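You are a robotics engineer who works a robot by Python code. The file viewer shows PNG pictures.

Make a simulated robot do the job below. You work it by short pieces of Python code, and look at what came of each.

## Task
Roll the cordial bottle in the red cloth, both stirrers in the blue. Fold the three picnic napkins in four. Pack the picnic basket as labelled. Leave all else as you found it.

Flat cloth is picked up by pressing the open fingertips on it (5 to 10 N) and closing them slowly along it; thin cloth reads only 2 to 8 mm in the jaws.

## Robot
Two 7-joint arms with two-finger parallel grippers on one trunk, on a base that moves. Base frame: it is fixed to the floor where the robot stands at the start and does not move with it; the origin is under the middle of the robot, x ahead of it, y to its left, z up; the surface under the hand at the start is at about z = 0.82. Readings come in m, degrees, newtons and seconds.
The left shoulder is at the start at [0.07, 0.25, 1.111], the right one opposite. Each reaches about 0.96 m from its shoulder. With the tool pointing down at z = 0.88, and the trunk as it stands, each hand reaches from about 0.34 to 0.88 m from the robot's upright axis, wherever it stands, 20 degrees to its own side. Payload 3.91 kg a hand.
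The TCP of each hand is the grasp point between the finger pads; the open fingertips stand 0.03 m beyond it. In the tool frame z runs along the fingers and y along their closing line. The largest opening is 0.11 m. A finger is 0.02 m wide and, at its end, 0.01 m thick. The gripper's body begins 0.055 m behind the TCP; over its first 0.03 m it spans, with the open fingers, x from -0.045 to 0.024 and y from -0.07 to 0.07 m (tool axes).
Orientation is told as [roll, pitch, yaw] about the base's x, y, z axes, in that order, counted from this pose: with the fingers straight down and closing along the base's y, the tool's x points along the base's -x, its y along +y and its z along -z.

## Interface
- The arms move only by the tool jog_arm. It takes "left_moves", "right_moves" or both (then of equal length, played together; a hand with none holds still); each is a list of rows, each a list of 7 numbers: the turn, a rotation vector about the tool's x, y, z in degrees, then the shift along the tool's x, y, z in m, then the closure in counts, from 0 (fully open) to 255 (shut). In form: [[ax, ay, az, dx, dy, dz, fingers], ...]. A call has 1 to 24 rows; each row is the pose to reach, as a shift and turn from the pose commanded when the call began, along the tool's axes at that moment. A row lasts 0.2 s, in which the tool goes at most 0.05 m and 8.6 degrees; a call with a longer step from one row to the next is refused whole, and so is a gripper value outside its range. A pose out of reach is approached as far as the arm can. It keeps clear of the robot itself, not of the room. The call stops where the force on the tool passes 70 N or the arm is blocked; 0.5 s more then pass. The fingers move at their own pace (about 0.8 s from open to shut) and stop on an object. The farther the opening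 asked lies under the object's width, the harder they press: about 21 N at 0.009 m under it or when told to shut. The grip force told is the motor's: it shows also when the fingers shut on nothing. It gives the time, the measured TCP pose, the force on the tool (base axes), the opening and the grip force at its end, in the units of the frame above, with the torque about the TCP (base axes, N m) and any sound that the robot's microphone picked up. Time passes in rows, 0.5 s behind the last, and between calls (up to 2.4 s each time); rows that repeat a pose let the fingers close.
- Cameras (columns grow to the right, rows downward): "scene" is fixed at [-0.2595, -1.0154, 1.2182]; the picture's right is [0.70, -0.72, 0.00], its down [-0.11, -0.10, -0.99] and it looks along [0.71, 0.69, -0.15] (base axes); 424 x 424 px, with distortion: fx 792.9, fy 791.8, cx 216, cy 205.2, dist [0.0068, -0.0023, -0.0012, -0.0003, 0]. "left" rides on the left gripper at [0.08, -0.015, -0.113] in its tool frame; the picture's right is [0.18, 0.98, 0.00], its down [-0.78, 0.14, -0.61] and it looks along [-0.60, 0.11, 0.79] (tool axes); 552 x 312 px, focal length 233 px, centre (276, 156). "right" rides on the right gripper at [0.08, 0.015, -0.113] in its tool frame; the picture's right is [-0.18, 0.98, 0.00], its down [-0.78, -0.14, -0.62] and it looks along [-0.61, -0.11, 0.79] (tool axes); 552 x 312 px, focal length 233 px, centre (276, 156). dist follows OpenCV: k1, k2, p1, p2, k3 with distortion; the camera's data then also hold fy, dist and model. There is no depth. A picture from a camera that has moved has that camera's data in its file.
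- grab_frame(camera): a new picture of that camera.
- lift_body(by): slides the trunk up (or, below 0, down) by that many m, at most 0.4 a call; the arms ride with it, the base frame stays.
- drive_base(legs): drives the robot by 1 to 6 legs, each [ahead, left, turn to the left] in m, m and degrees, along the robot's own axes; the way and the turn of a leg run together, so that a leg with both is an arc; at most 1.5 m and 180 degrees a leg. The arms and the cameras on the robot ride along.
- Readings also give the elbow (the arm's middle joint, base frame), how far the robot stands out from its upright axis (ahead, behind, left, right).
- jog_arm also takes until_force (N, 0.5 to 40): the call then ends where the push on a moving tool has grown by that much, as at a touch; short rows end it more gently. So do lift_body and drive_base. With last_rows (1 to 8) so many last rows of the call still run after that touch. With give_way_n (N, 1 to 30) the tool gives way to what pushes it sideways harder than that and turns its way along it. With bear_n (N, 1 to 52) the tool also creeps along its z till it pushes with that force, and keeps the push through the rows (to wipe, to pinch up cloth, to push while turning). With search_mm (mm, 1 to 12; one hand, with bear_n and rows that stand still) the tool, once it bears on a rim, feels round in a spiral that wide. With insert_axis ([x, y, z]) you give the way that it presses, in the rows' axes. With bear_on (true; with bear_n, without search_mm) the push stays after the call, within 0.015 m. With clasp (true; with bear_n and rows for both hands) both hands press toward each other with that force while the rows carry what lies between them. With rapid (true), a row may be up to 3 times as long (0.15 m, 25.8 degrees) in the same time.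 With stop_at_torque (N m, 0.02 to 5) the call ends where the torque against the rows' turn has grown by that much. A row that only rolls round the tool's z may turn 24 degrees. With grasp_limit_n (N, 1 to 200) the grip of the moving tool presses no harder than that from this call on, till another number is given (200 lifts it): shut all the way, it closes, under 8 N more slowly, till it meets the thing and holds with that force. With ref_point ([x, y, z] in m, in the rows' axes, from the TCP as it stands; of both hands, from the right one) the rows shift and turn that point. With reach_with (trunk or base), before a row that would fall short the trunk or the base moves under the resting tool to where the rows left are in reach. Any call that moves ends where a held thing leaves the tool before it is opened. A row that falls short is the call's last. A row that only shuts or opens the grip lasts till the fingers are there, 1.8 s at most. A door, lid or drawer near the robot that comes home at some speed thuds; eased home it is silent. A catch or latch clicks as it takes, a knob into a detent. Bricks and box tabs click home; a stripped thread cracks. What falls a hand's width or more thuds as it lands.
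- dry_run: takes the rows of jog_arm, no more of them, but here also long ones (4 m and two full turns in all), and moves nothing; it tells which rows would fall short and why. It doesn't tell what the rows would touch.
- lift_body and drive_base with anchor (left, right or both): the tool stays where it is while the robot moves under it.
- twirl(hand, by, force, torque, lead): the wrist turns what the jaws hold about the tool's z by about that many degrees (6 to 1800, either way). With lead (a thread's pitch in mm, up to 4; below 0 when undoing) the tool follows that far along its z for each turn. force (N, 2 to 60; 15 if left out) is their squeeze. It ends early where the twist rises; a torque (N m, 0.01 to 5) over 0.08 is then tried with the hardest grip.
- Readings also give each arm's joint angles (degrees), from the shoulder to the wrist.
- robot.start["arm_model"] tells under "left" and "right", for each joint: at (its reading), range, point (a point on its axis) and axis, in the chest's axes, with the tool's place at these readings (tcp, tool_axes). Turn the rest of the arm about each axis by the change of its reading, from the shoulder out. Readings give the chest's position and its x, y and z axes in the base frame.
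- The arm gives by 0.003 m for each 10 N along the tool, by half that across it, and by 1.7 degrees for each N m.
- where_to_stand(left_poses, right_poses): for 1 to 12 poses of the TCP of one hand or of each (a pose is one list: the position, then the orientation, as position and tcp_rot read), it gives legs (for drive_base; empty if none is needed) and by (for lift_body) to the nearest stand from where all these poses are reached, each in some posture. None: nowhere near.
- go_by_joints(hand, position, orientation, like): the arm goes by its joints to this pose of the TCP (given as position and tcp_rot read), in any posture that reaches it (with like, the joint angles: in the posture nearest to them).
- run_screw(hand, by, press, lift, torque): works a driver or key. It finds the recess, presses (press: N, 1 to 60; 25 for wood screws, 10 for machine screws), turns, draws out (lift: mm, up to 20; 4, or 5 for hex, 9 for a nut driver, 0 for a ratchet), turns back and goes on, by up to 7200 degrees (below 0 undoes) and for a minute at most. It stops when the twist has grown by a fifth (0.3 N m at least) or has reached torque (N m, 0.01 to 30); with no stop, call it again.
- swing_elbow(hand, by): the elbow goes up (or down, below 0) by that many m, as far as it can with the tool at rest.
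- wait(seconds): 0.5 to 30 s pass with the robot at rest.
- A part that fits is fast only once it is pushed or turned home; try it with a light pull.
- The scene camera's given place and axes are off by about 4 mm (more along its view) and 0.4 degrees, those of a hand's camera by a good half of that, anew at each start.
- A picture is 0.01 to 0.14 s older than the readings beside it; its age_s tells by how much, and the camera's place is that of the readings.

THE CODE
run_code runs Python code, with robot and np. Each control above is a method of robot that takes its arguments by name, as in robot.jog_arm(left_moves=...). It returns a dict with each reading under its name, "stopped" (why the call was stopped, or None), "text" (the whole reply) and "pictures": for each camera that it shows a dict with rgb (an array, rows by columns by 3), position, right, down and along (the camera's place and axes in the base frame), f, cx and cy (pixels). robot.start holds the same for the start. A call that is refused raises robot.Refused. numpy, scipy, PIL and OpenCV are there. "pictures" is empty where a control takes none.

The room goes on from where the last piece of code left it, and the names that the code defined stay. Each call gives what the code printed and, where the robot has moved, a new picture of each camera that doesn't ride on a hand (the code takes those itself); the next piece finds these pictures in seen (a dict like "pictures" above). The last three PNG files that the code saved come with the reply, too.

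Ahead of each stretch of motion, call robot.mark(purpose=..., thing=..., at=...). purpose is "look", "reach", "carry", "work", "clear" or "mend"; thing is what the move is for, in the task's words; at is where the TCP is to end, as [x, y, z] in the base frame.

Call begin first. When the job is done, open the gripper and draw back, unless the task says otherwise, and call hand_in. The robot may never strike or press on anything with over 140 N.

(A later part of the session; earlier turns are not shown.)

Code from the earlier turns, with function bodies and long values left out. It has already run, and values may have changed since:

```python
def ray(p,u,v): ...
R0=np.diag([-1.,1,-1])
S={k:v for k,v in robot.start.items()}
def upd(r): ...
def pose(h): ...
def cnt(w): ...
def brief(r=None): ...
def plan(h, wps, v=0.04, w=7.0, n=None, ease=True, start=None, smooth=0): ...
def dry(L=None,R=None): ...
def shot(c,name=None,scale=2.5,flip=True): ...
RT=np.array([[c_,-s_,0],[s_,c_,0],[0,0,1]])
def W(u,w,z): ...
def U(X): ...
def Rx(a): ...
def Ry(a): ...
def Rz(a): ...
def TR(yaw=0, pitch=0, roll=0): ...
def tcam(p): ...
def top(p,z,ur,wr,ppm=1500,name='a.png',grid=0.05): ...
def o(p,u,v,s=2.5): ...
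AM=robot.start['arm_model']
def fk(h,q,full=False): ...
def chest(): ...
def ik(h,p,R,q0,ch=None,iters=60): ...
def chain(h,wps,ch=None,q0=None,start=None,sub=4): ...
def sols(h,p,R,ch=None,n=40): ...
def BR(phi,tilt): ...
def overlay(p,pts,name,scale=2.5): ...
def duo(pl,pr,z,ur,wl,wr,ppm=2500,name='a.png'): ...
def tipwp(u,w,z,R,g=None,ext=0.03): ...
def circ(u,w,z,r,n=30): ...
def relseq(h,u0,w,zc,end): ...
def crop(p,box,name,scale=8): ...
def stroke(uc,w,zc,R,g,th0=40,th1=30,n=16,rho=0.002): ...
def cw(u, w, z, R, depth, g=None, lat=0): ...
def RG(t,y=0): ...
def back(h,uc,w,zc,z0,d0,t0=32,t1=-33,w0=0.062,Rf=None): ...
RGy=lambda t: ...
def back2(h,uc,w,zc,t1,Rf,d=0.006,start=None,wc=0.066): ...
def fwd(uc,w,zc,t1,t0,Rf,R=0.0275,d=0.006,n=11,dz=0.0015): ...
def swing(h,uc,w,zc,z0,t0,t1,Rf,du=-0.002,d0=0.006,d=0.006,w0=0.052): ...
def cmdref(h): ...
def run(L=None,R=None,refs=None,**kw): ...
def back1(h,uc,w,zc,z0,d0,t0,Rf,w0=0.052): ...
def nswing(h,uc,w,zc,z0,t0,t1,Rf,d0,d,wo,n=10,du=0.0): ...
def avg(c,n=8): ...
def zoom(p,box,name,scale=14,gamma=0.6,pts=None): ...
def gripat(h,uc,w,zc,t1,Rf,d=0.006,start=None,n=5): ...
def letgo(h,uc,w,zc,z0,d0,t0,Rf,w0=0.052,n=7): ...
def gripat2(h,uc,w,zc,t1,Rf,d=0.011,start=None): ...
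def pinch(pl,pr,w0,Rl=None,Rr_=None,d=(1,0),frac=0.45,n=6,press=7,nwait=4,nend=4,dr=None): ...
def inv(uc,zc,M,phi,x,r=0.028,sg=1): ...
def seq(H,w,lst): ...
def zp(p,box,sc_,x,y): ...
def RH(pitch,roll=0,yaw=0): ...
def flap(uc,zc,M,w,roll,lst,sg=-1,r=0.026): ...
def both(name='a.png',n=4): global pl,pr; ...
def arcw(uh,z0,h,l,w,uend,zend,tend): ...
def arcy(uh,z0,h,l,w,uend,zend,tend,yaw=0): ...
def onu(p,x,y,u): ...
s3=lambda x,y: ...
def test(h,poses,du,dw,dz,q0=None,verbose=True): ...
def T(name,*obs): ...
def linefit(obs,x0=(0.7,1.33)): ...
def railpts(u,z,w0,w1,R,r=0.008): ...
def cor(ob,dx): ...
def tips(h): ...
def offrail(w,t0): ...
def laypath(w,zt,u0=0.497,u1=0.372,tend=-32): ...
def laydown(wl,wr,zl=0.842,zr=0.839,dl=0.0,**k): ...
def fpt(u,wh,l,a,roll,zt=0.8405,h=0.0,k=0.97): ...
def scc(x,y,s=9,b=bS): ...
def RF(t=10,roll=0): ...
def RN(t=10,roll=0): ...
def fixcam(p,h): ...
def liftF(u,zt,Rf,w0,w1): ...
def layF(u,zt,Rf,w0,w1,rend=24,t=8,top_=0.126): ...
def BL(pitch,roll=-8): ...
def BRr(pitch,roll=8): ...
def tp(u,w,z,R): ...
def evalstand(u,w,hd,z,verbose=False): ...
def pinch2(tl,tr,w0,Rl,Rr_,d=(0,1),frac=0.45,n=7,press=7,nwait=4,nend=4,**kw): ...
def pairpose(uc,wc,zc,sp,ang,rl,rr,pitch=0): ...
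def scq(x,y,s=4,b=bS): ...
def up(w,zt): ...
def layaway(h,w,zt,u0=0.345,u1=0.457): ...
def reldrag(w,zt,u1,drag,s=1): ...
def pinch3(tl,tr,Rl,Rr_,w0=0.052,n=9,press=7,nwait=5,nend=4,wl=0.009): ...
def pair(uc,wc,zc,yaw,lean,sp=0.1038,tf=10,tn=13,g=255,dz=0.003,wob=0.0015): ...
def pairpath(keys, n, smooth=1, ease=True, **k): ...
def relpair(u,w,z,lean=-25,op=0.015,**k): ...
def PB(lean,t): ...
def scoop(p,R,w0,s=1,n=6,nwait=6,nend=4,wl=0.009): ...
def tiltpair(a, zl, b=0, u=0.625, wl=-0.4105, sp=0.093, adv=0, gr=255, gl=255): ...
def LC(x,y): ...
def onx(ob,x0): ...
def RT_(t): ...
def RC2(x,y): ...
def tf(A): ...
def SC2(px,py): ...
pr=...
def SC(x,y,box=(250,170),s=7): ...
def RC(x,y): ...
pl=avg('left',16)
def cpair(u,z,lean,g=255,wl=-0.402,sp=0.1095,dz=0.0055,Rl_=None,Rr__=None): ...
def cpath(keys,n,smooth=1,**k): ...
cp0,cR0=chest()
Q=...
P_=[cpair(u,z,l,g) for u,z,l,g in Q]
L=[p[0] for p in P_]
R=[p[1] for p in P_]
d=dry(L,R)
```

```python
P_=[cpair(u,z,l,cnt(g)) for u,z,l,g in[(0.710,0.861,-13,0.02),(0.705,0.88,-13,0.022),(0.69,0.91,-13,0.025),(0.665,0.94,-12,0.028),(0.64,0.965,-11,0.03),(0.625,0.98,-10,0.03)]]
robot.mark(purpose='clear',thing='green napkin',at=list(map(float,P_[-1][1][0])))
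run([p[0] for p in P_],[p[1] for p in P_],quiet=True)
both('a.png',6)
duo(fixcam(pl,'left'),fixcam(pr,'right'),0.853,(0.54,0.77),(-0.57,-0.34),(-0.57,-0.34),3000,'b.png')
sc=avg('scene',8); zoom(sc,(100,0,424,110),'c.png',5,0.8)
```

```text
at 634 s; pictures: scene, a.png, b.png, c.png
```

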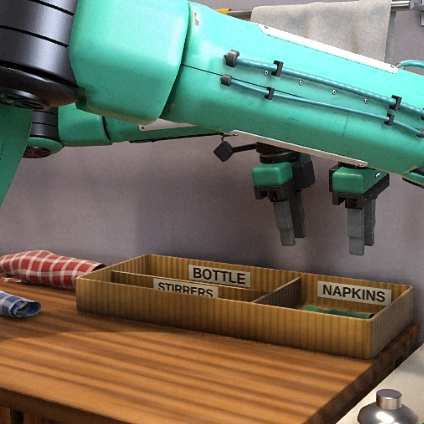

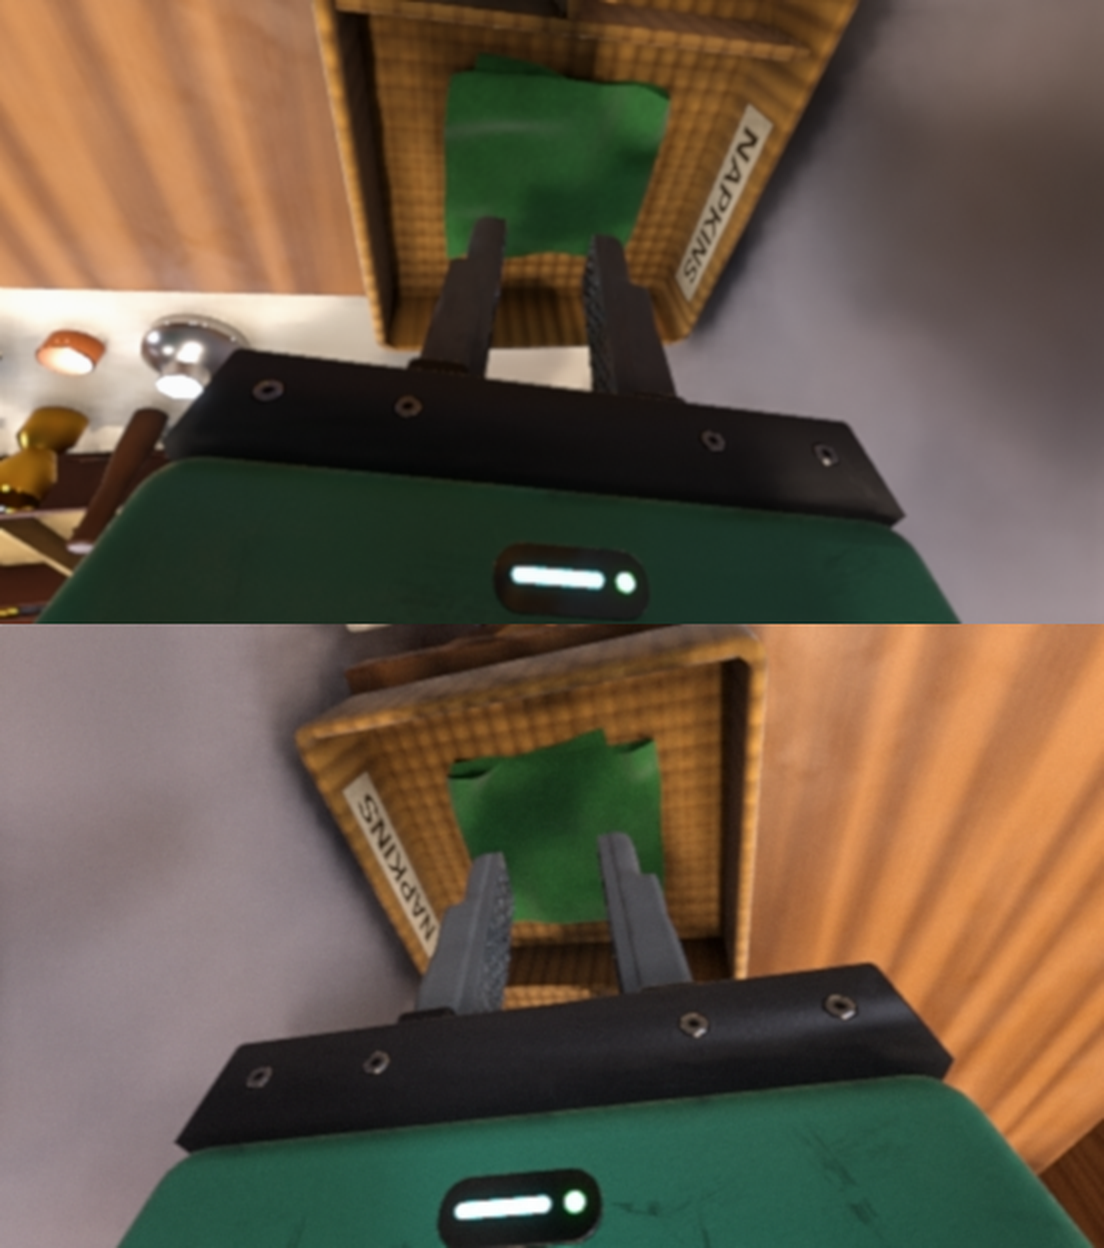

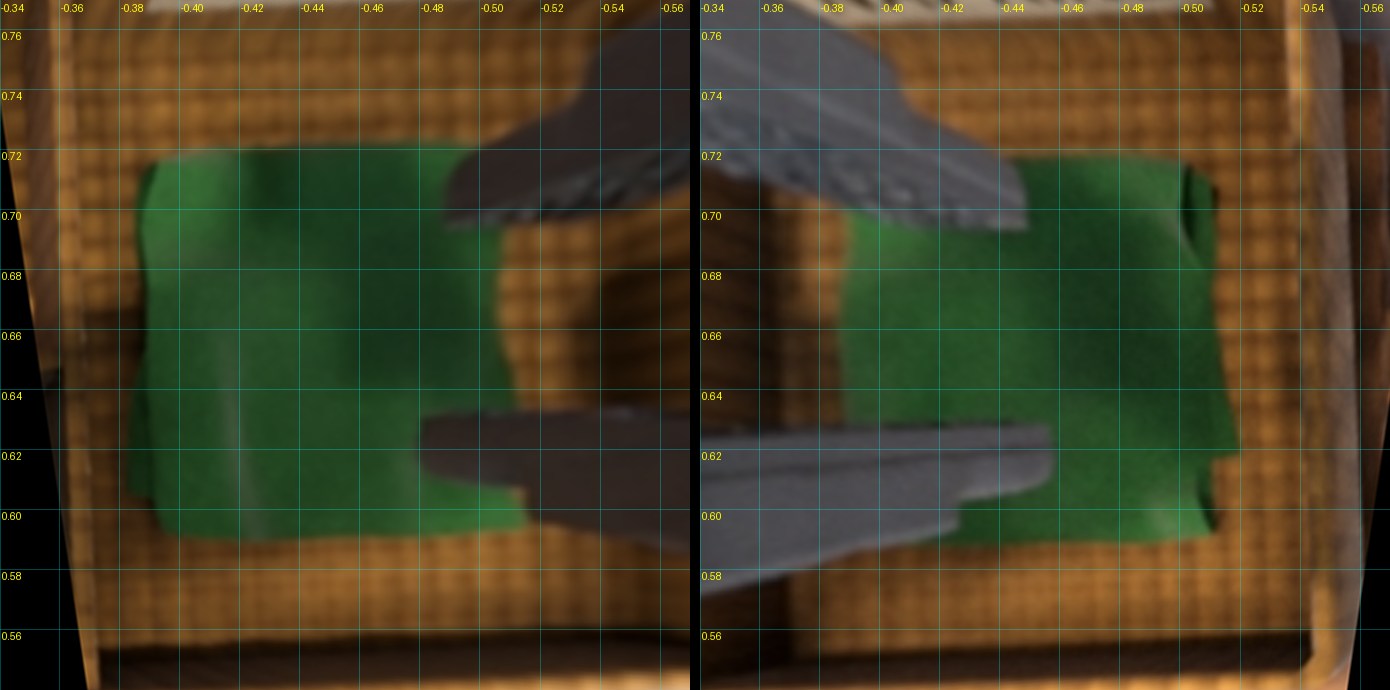

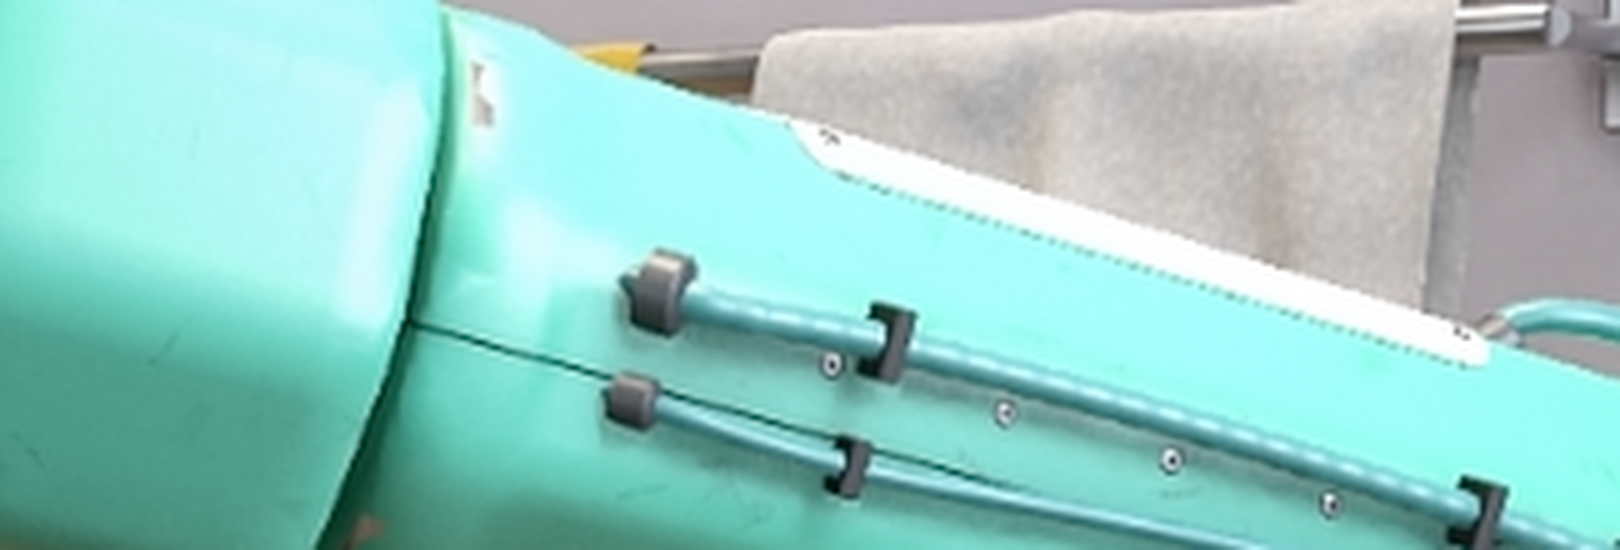

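```python
def RY(yaw,lean): return RT@Ry(lean)@Rz(yaw)@R0
L=plan('left',[tipwp(0.585,-0.365,1.01,RY(245,-12),cnt(0.03)),tipwp(0.545,-0.32,1.08,RY(190,-18),cnt(0.03)),tipwp(0.535,-0.305,1.19,RY(135,-28),cnt(0.03)),tipwp(0.55,-0.31,1.295,RH(-40),cnt(0.03))],n=27,smooth=2)
R=plan('right',[tipwp(0.585,-0.51,1.01,RH(-13),cnt(0.03)),tipwp(0.545,-0.505,1.08,RH(-19),cnt(0.03)),tipwp(0.535,-0.495,1.19,RH(-29),cnt(0.03)),tipwp(0.55,-0.487,1.295,RH(-40),cnt(0.03))],n=27,smooth=2)
d=dry(L,R)
if 'every row' in d['text']:
    robot.mark(purpose='reach',thing='white napkin',at=list(map(float,cw(0.682,-0.487,1.343,RH(-25),0.005)[0])))
    r=run(L,R,quiet=True); print(r['stopped'])
    r=upd(robot.lift_body(by=0.11)); brief(r); print(tips('left'),tips('right'))
    both('a.png',6)
    sc=avg('scene',8); zoom(sc,(100,0,424,110),'c.png',5,0.8)
```

```text
left hand would fall short: row 24 (row 24: joint 3, 7 at its end (1 is at the shoulder); short by 0.001 m and 138.0 degrees; another posture of the arm reaches the last pose; with reach_with the robot looks for a place from which the rows are in reach)
at 634 s; pictures: scene
```

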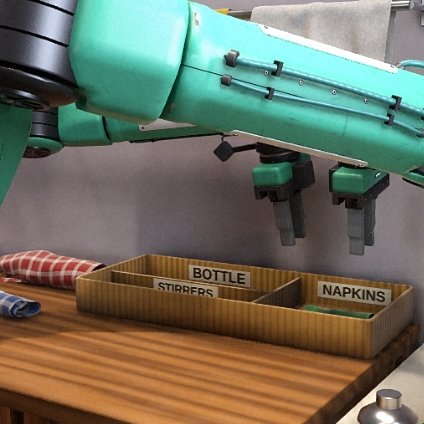

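```python
robot.mark(purpose='reach',thing='white napkin',at=list(map(float,cw(0.682,-0.487,1.343,RH(-25),0.005)[0])))
r=run(L[:14],R[:14],quiet=True); print(r['stopped'])
d=dry(L[14:],R[14:])
if 'every row' in d['text']:
    r=run(L[14:],R[14:],quiet=True); print(r['stopped'])
    r=upd(robot.lift_body(by=0.11)); brief(r); print(tips('left'),tips('right'))
    both('a.png',6)
    sc=avg('scene',8); zoom(sc,(100,0,424,110),'c.png',5,0.8)
```

```text
None
every row is in reach
None
t 642.8 stopped: None
  left [0.5868, -0.1857, 1.4264] [-40.1, -0.1, 102.7] F [-0.2, -0.2, 0.4] T [-0.01, 0.05, -0.02] open 0.0281 ff 0.1 j [112.2, 19.1, -86.9, 101.9, -107.8, 96.2, -1.1] elb [0.381, 0.1471, 1.5308]
  right [0.6249, -0.3575, 1.4269] [-40.1, 0.3, 102.6] F [0.5, -0.5, 0.1] T [0.09, 0.09, 0.02] open 0.0307 ff 0.1 j [92.7, 38.9, -63.2, 109.1, 65.9, -95.3, -35.3] elb [0.408, -0.7022, 1.409]
[ 0.5509 -0.3101  1.4035] [ 0.5503 -0.4863  1.404 ]
at 643 s; pictures: scene, a.png, c.png
```

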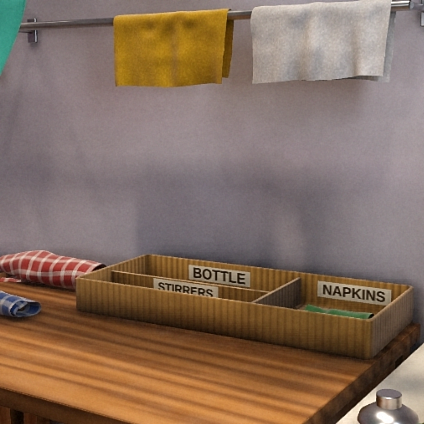

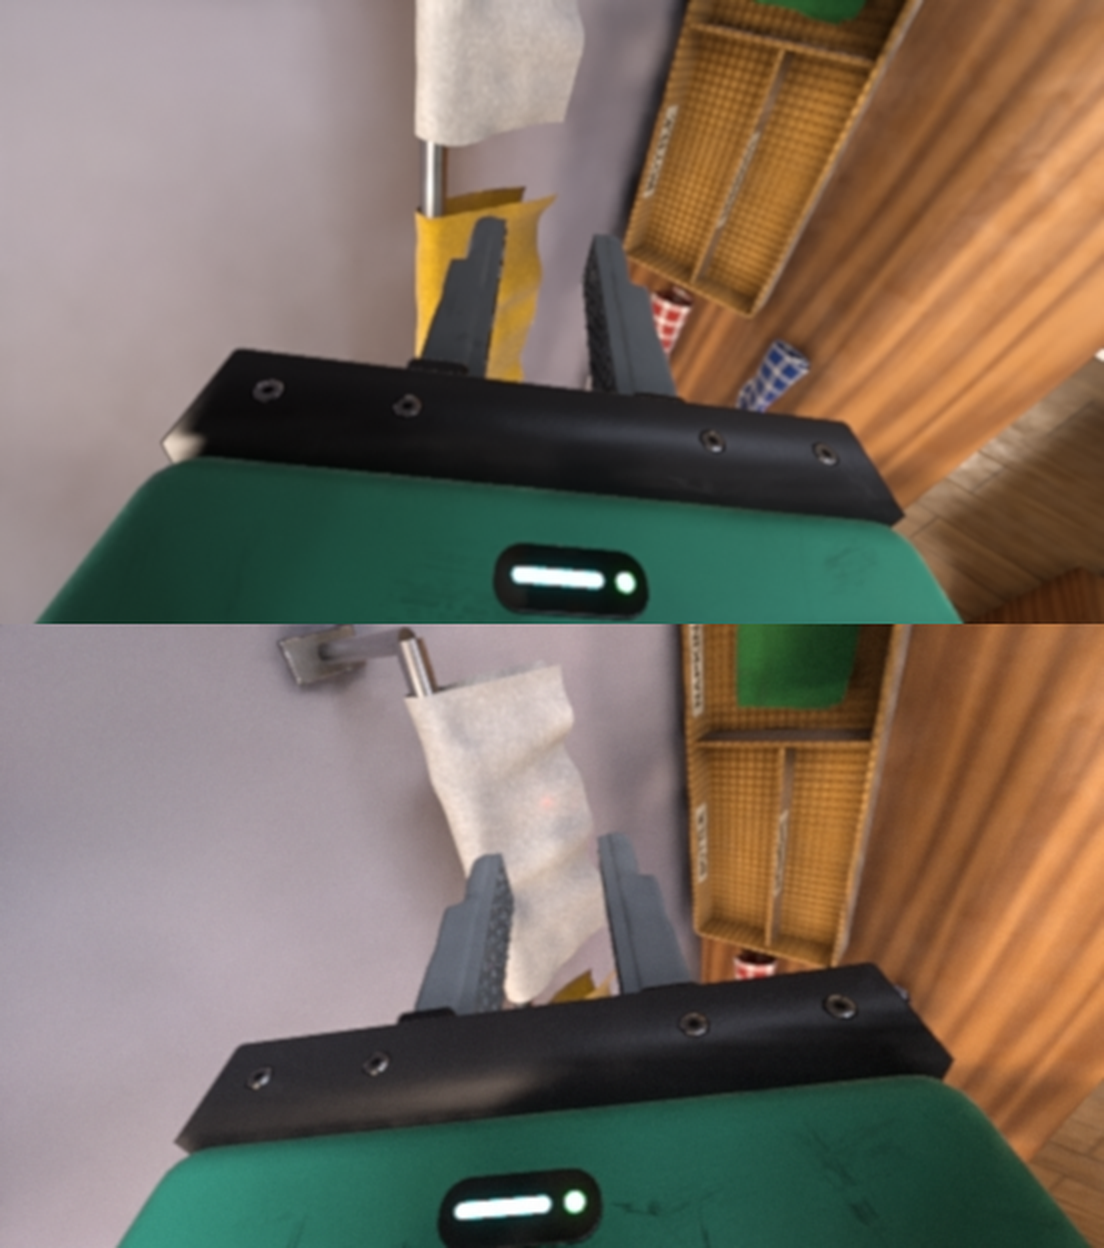

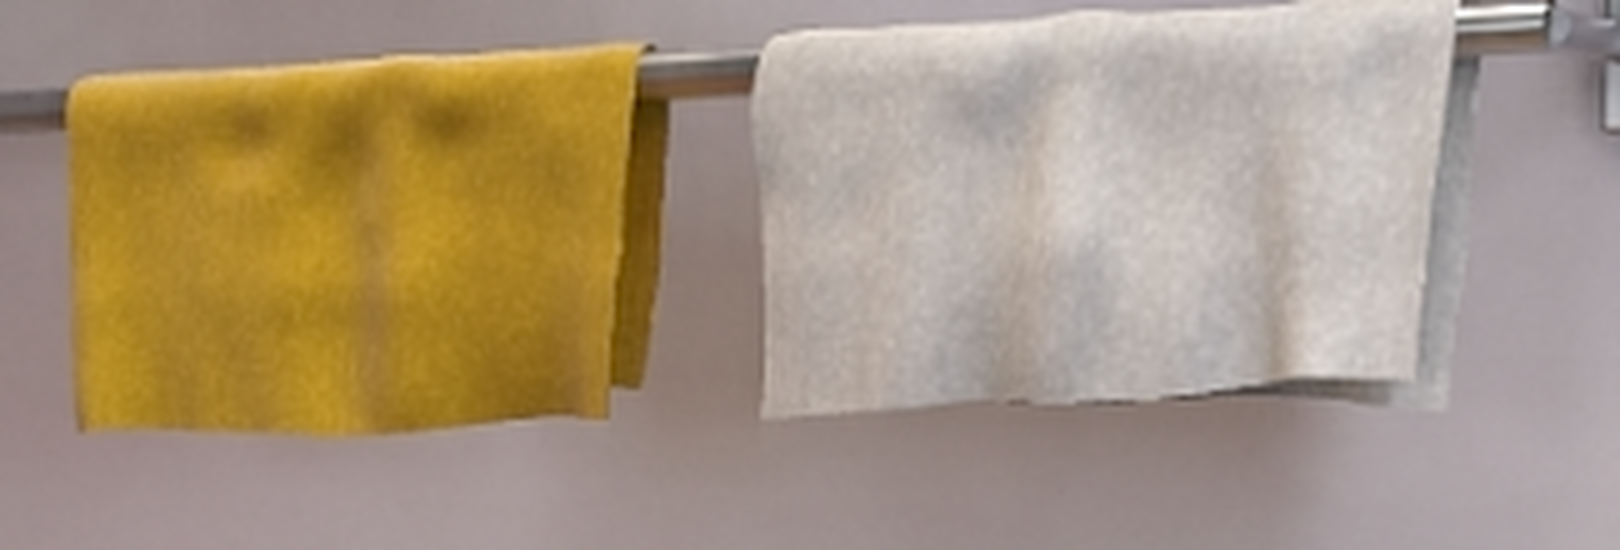

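```python
ql,qr=fixcam(pl,'left'),fixcam(pr,'right')
def SC(x,y,box=(100,0),s=5): return (sc,box[0]+x/s-0.5-2.0,box[1]+y/s-0.5-2.3)
def LL(x,y): return (ql,x/2-0.25,y/2-0.25)
def RRc(x,y): return (qr,x/2-0.25,(y-624)/2-0.25)
T('white front left low',SC(762,420),LL(563,122),RRc(606,925))
T('white front right low',SC(1415,380),RRc(561,666))
T('white back right low',SC(1445,410),RRc(545,662))
T('white top right',SC(1457,2),RRc(407,699))
T('white top left',SC(768,38),LL(416,135))
T('yellow front right low',SC(608,418),LL(555,196),RRc(612,975))
T('yellow back right low',SC(640,388),LL(524,187),RRc(590,971))
T('yellow top right',SC(648,45),LL(416,211))
print([onu(*SC(x,y),u).round(3) for x,y,u in[(68,85,0.68),(80,432,0.672),(370,435,0.668),(1050,403,0.672)]])
print('rail',onu(*LL(433,150),0.682).round(3),onu(*LL(432,205),0.682).round(3),onu(*RRc(420,685),0.682).round(3),onu(*SC(700,75),0.682).round(3),onu(*SC(1500,22),0.682).round(3))
linefit([LL(433,150),RRc(420,685),SC(700,75)])
zoom(avg('right',16),(195,8,305,70),'a.png',12,1.3); zoom(avg('left',16),(200,0,305,115),'b.png',9,1.3)
```

```text
white front left low [ 0.6812 -0.2926  1.2237] [0.0011 0.0005 0.0006]
white front right low [ 0.6786 -0.5175  1.2353] [0.0013 0.0013]
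white back right low [ 0.7003 -0.5193  1.2266] [0.0012 0.0012]
white top right [ 0.6922 -0.5247  1.3473] [0.0039 0.0039]
white top left [ 0.6917 -0.2913  1.348 ] [0.0039 0.0039]
yellow front right low [ 0.6764 -0.2346  1.2261] [0.0015 0.0031 0.0043]
yellow back right low [ 0.7004 -0.2343  1.2352] [0.001  0.0017 0.0018]
yellow top right [ 0.6929 -0.2434  1.3476] [0.0025 0.0025]
[array([ 0.68 , -0.004,  1.345]), array([ 0.672, -0.013,  1.22 ]), array([ 0.668, -0.144,  1.219]), array([ 0.672, -0.4  ,  1.229])]
rail [ 0.682 -0.29   1.345] [ 0.682 -0.255  1.345] [ 0.682 -0.534  1.345] [ 0.682 -0.267  1.336] [ 0.682 -0.538  1.339]
[0.6925 1.3373] [-0.0006  0.0007 -0.0001]
at 643 s; pictures: a.png, b.png
```

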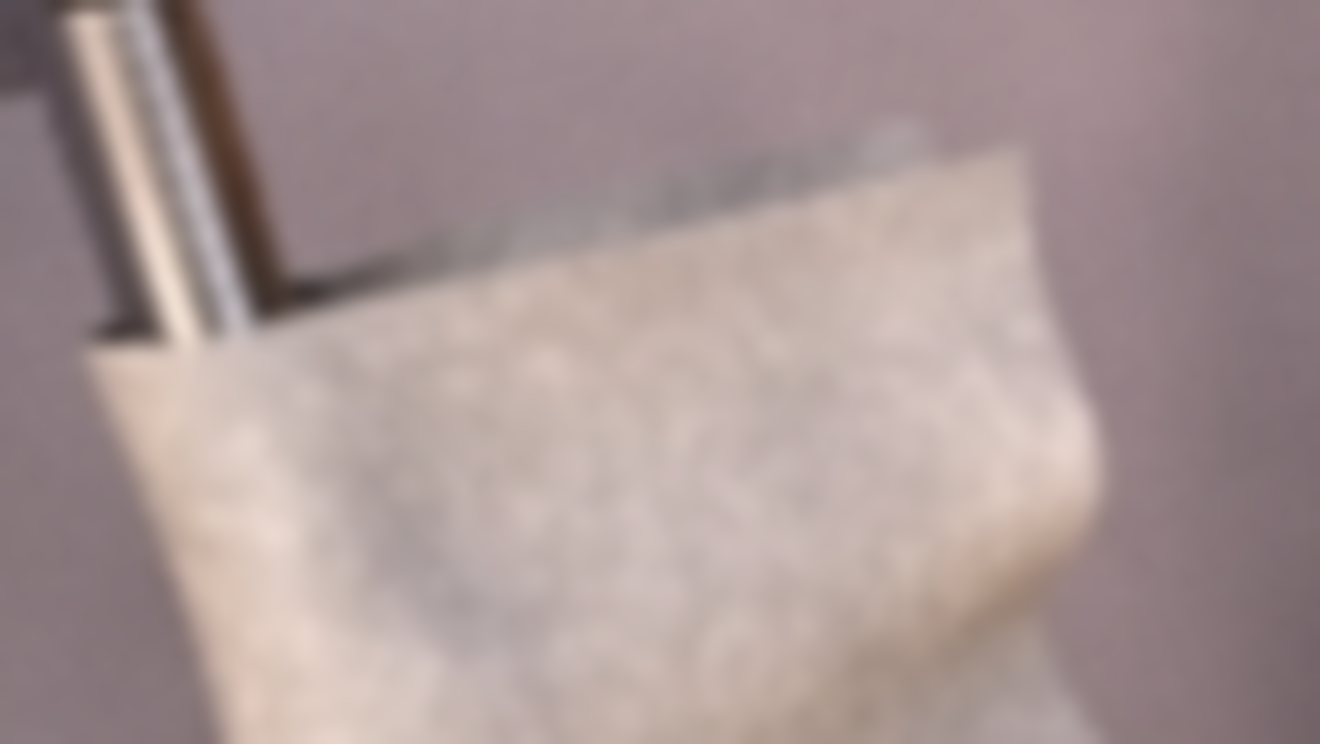

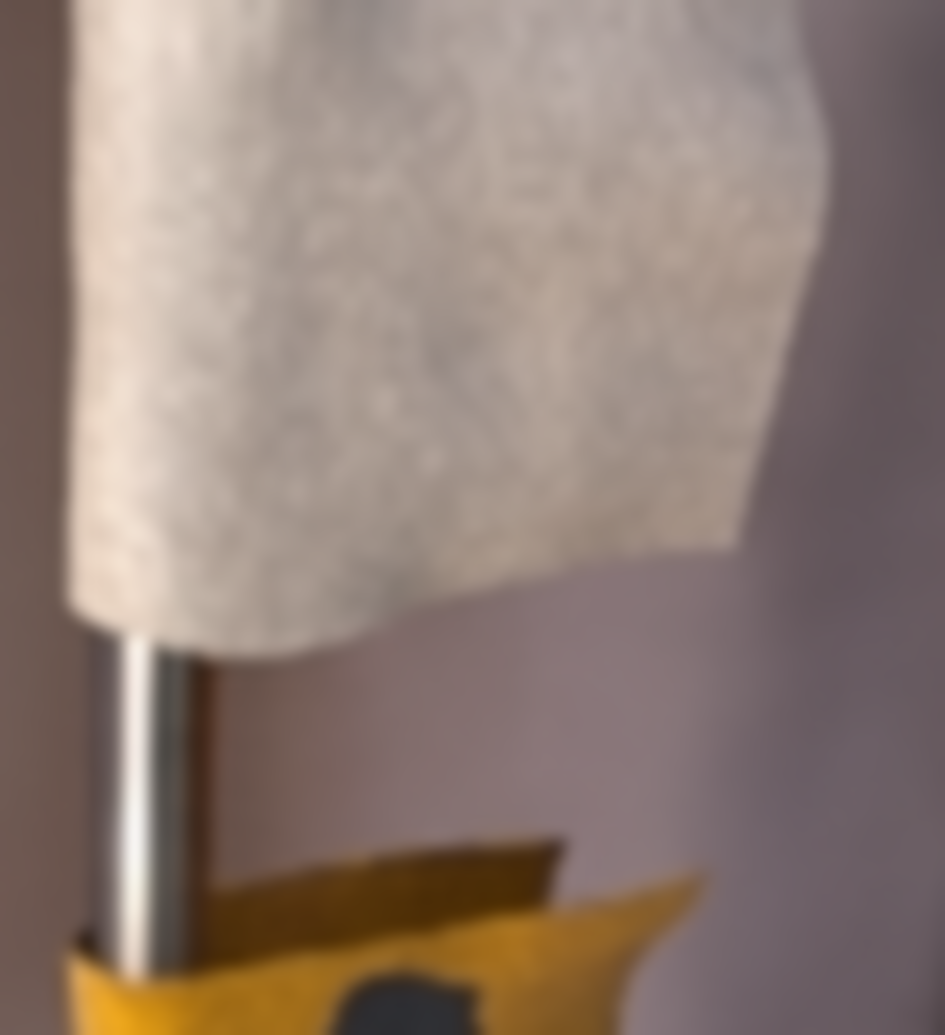

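```python
v1=[LL(433,150),RRc(420,685)]
tl_,tr_=-48,-22; wl_,wr_=-0.318,-0.496
L=plan('left',[cw(0.62,wl_,1.40,RH(-45),0,cnt(0.034)),cw(0.684,wl_,1.343,RH(tl_),-0.035,cnt(0.034))],n=8,smooth=1)
R=plan('right',[cw(0.63,wr_,1.41,RH(-28),0,cnt(0.034)),cw(0.684,wr_,1.343,RH(tr_),-0.035,cnt(0.034))],n=8,smooth=1)
d=dry(L,R)
if 'every row' in d['text']:
    run(L,R); both('a.png',6)
    sc=avg('scene',8); zoom(sc,(224,0,424,100),'c.png',7,0.9)
```

```text
every row is in reach
t 645.5 stopped: None
  left [0.6896, -0.171, 1.3877] [-47.9, 0.2, 102.7] F [0.0, -0.3, 0.4] T [0.01, 0.09, 0.01] open 0.0343 ff 0.0 j [107.3, 17.5, -92.9, 91.1, -121.2, 85.4, -6.6] elb [0.3973, 0.1379, 1.499]
  right [0.7515, -0.3391, 1.4048] [-22.1, -0.2, 102.6] F [0.5, -0.4, 0.2] T [0.07, 0.1, 0.0] open 0.0337 ff 0.0 j [94.9, 23.6, -66.2, 71.2, 71.9, -97.7, -55.0] elb [0.451, -0.605, 1.4252]
at 646 s; pictures: scene, a.png, c.png
```

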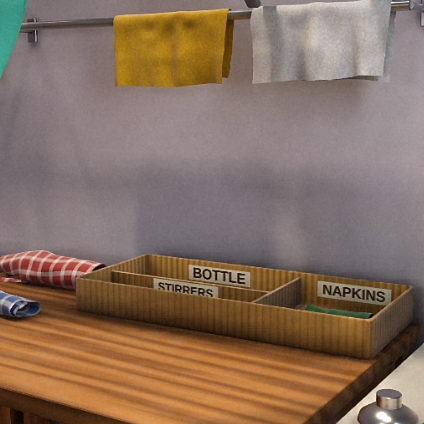

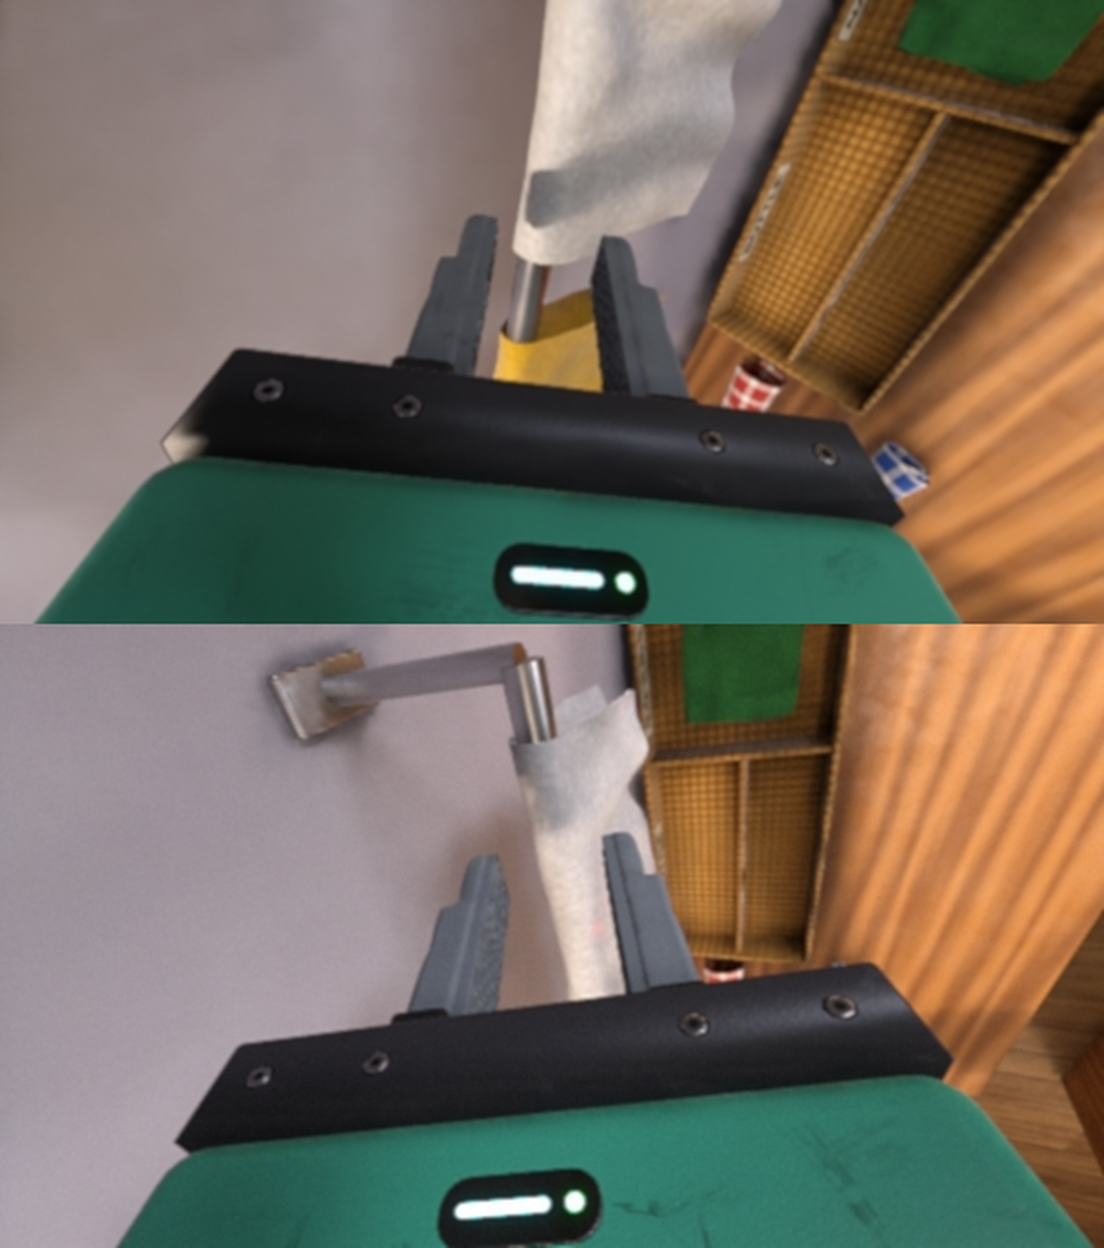

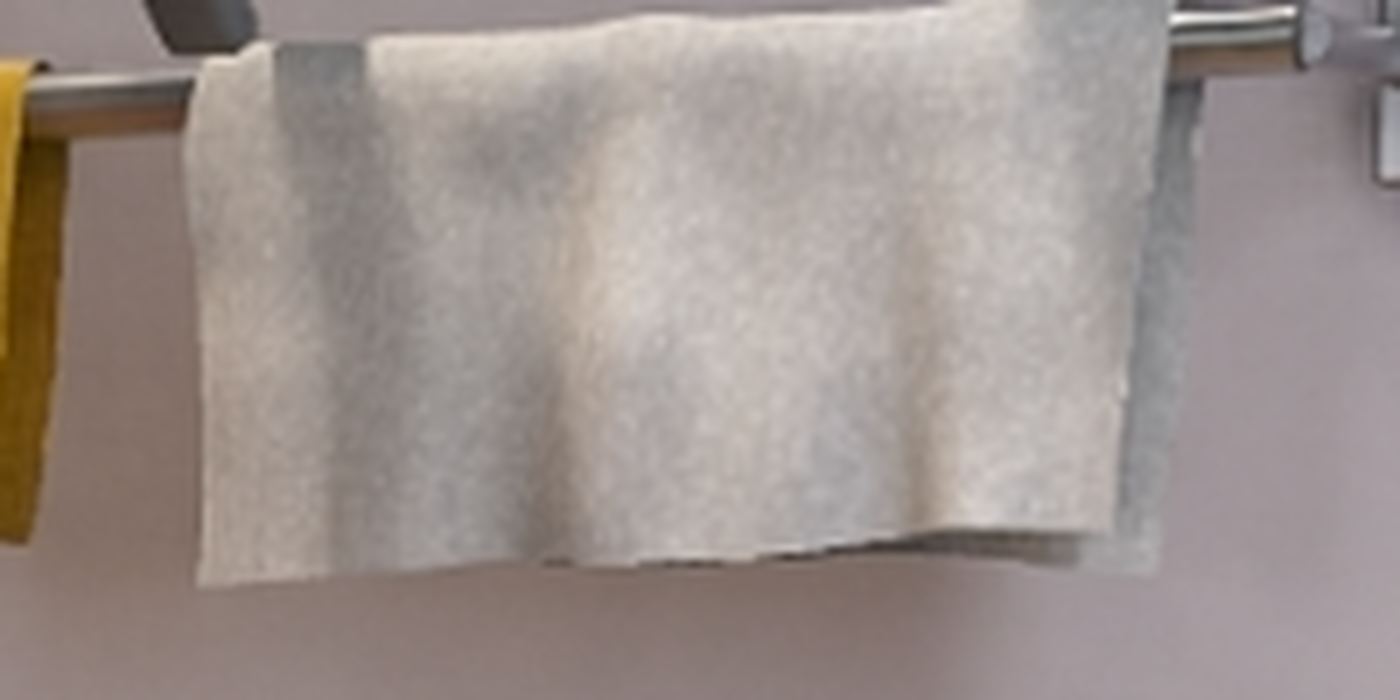

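```python
ql,qr=fixcam(pl,'left'),fixcam(pr,'right')
zoom(pl,(240,110,300,180),'a.png',14,0.8); zoom(pr,(240,10,300,75),'b.png',14,0.8)
def edges(p,row,x0,x1):
    a=np.asarray(p['rgb'],float)[row,x0:x1]; print(row,[(x0+i,)+tuple(int(v) for v in a[i]) for i in range(len(a))])
edges(pl,138,252,278); edges(pr,48,250,282)
edges(v1[0][0],80,205,228); edges(v1[1][0],28,198,222)
```

```text
138 [(252, 131, 110, 102), (253, 131, 109, 101), (254, 131, 109, 101), (255, 129, 109, 102), (256, 122, 104, 98), (257, 113, 97, 94), (258, 116, 102, 102), (259, 121, 108, 109), (260, 124, 111, 111), (261, 137, 124, 122), (262, 160, 146, 141), (263, 175, 161, 155), (264, 164, 152, 145), (265, 132, 123, 117), (266, 100, 96, 90), (267, 85, 82, 76), (268, 81, 76, 70), (269, 80, 70, 63), (270, 77, 61, 53), (271, 76, 52, 42), (272, 83, 53, 41), (273, 101, 69, 57), (274, 125, 97, 88), (275, 141, 118, 113), (276, 144, 125, 123), (277, 142, 125, 124)]
48 [(250, 175, 156, 161), (251, 176, 158, 163), (252, 175, 156, 161), (253, 176, 157, 162), (254, 169, 152, 156), (255, 144, 129, 134), (256, 120, 106, 112), (257, 113, 100, 107), (258, 110, 99, 106), (259, 106, 97, 104), (260, 101, 92, 98), (261, 95, 86, 92), (262, 91, 82, 85), (263, 106, 96, 95), (264, 150, 137, 132), (265, 184, 170, 160), (266, 174, 161, 152), (267, 135, 126, 118), (268, 106, 100, 95), (269, 102, 98, 95), (270, 121, 118, 118), (271, 161, 158, 161), (272, 182, 178, 182), (273, 157, 148, 149), (274, 115, 101, 96), (275, 96, 76, 67), (276, 114, 91, 83), (277, 150, 131, 127), (278, 174, 161, 161), (279, 180, 171, 173), (280, 177, 169, 172), (281, 176, 169, 171)]
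80 [(205, 133, 112, 105), (206, 132, 111, 104), (207, 131, 110, 103), (208, 130, 110, 103), (209, 125, 106, 101), (210, 118, 102, 99), (211, 122, 107, 106), (212, 136, 124, 122), (213, 184, 173, 169), (214, 239, 230, 225), (215, 245, 238, 233), (216, 194, 189, 184), (217, 130, 125, 121), (218, 105, 100, 96), (219, 110, 103, 97), (220, 103, 89, 80), (221, 91, 69, 55), (222, 92, 64, 47), (223, 108, 79, 63), (224, 125, 98, 86), (225, 130, 106, 97), (226, 131, 108, 100), (227, 132, 110, 103)]
28 [(198, 160, 146, 151), (199, 159, 145, 150), (200, 158, 144, 149), (201, 156, 142, 147), (202, 143, 130, 136), (203, 122, 110, 116), (204, 113, 101, 103), (205, 133, 120, 118), (206, 187, 172, 165), (207, 235, 219, 209), (208, 238, 222, 212), (209, 201, 188, 180), (210, 171, 160, 155), (211, 180, 171, 173), (212, 201, 194, 198), (213, 181, 173, 177), (214, 133, 120, 119), (215, 99, 80, 73), (216, 100, 79, 71), (217, 123, 102, 97), (218, 152, 133, 133), (219, 167, 151, 154), (220, 169, 153, 158), (221, 167, 152, 157)]
at 646 s; pictures: a.png, b.png
```

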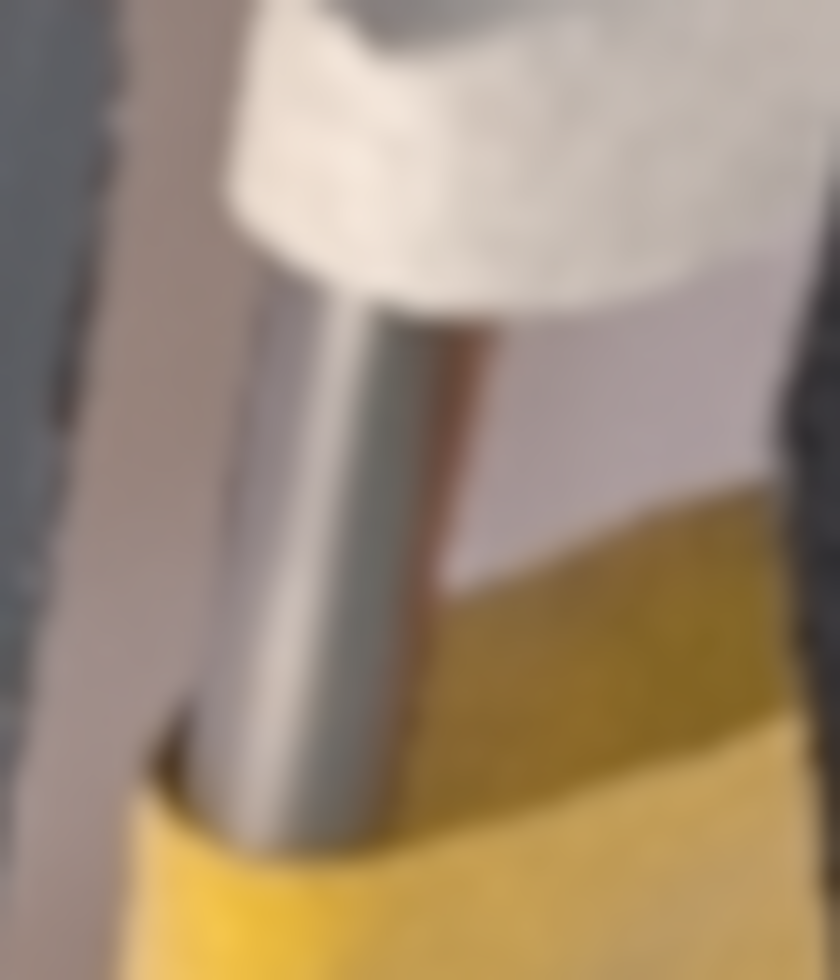

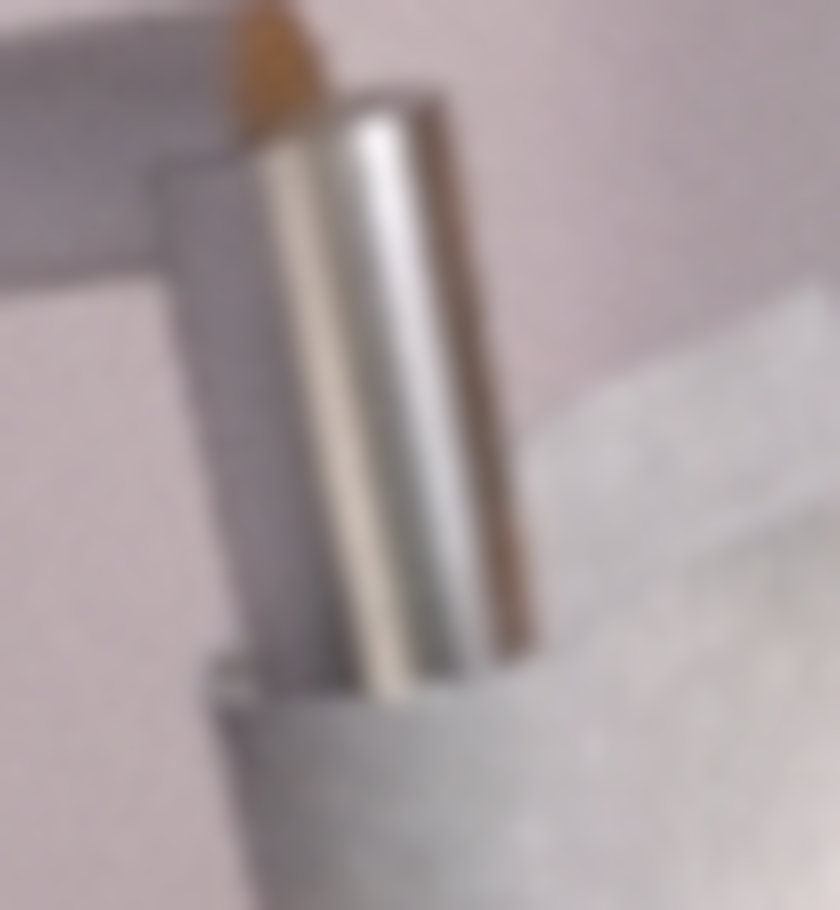

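```python
CL=linefit([(v1[0][0],216.2,80),(ql,264.8,138)]); CR=linefit([(v1[1][0],209.7,28),(qr,265.8,48)]); linefit([(v1[0][0],216.2,80),(ql,264.8,138),(v1[1][0],209.7,28),(qr,265.8,48)])
for p,row,a,b in[(ql,138,256,273.6),(qr,48,254.9,276.7)]:
    o1,d1=ray(p,a,row); o2,d2=ray(p,b,row); d1=(RT.T@d1)[[0,2]]; d2=(RT.T@d2)[[0,2]]; d1/=np.linalg.norm(d1); d2/=np.linalg.norm(d2)
    half=np.arccos(d1@d2)/2; m=(d1+d2)/np.linalg.norm(d1+d2); print('by width',U(o1)[[0,2]]+m*0.008/np.sin(half))
print(onu(ql,260,128,0.686),onu(qr,266,59.5,0.686))
```

```text
[0.6869 1.341 ] [0. 0.]
[0.6849 1.3424] [-0.  0.]
[0.685  1.3426] [ 0.      0.0003 -0.0002 -0.0002]
by width [0.6858 1.3422]
by width [0.6884 1.3355]
[ 0.686  -0.2943  1.3504] [ 0.686  -0.528   1.3436]
at 646 s; pictures: none, as the robot has not moved
```

```python
def railpick(wl,wr,tl,tr,C=(0.686,1.3418)):
    A={h:(w,RH(t)) for h,w,t in(('left',wl,tl),('right',wr,tr))}
    f=lambda h,dp,g: cw(C[0],A[h][0],C[1],A[h][1],dp,g)
    run(plan('left',[f('left',0.005,cnt(0.032))],n=5),plan('right',[f('right',0.005,cnt(0.032))],n=5),quiet=True)
    r=run([f('left',0.005,255)]*2,[f('right',0.005,255)]*2,grasp_limit_n=5); 
    return f
f_=railpick(wl_,wr_,tl_,tr_)
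both('a.png',3)
```

```text
t 648.1 stopped: None
  left [0.7207, -0.1636, 1.3593] [-47.7, 0.0, 102.7] F [-0.3, -0.1, 0.8] T [-0.03, 0.06, 0.0] open 0.0198 ff 0.1 j [104.5, 16.7, -94.4, 86.5, -123.4, 81.5, -8.6] elb [0.403, 0.133, 1.481]
  right [0.7696, -0.3353, 1.3646] [-21.8, 0.1, 102.6] F [0.6, -0.3, 0.2] T [0.05, 0.13, 0.0] open 0.0218 ff 0.0 j [92.5, 22.8, -68.3, 69.0, 70.5, -93.9, -56.2] elb [0.454, -0.5987, 1.408]
at 649 s; pictures: scene, a.png
```

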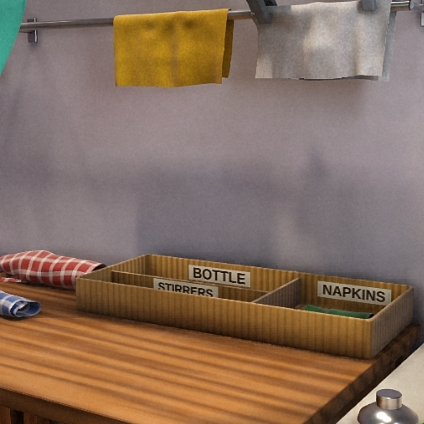

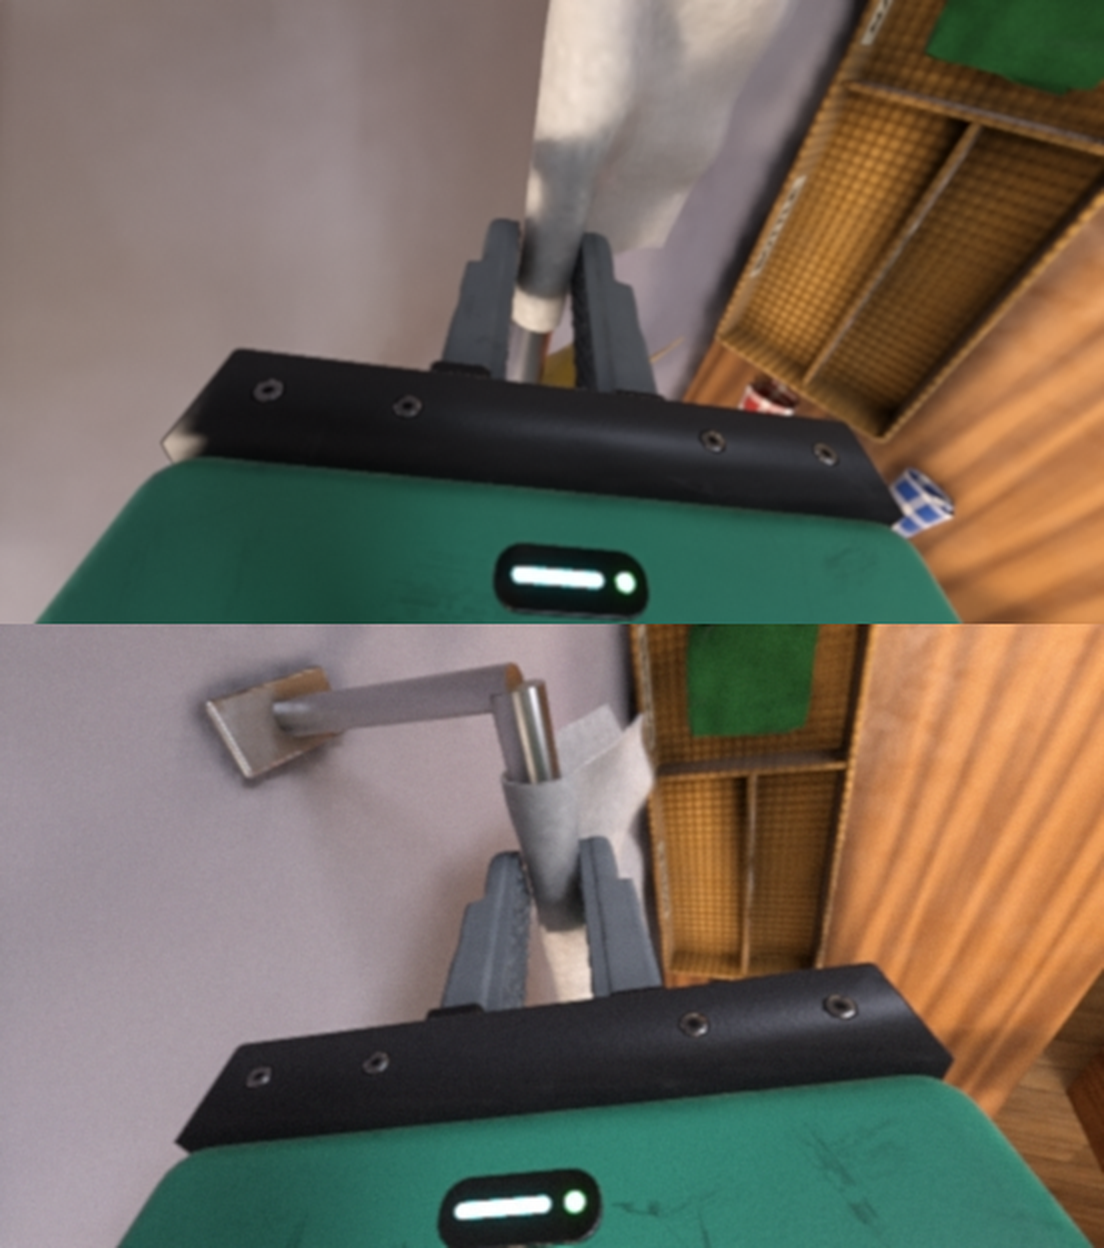

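```python
r=run([f_('left',0.005,255)]*3,[f_('right',0.005,255)]*3,quiet=True); print(r['left_opening'],r['left_finger_force'],r['right_opening'],r['right_finger_force'])
if min(r['left_finger_force'],r['right_finger_force'])>2:
    robot.mark(purpose='carry',thing='white napkin',at=list(map(float,W(0.457,-0.38,0.873))))
    ds=np.linspace(0.004,-0.02,16)
    r=run([f_('left',x,255) for x in ds],[f_('right',x,255) for x in ds])
    both('a.png',3)
    sc=avg('scene',8); zoom(sc,(224,0,424,100),'c.png',7,0.9)
```

```text
0.0188 4.4 0.0182 4.8
t 653.2 stopped: None
  left [0.7036, -0.1671, 1.3749] [-47.8, -0.2, 102.7] F [0.1, -0.3, 0.3] T [0.0, 0.09, 0.0] open 0.0023 ff 5.1 j [106.0, 17.2, -93.5, 89.0, -122.2, 83.9, -7.8] elb [0.4001, 0.1359, 1.491]
  right [0.7603, -0.3369, 1.3884] [-22.6, -0.2, 102.6] F [0.5, -0.4, -0.1] T [0.08, 0.09, 0.01] open 0.002 ff 4.3 j [93.8, 23.4, -67.1, 70.5, 71.1, -95.6, -55.3] elb [0.4529, -0.6031, 1.418]
at 653 s; pictures: scene, a.png, c.png
```

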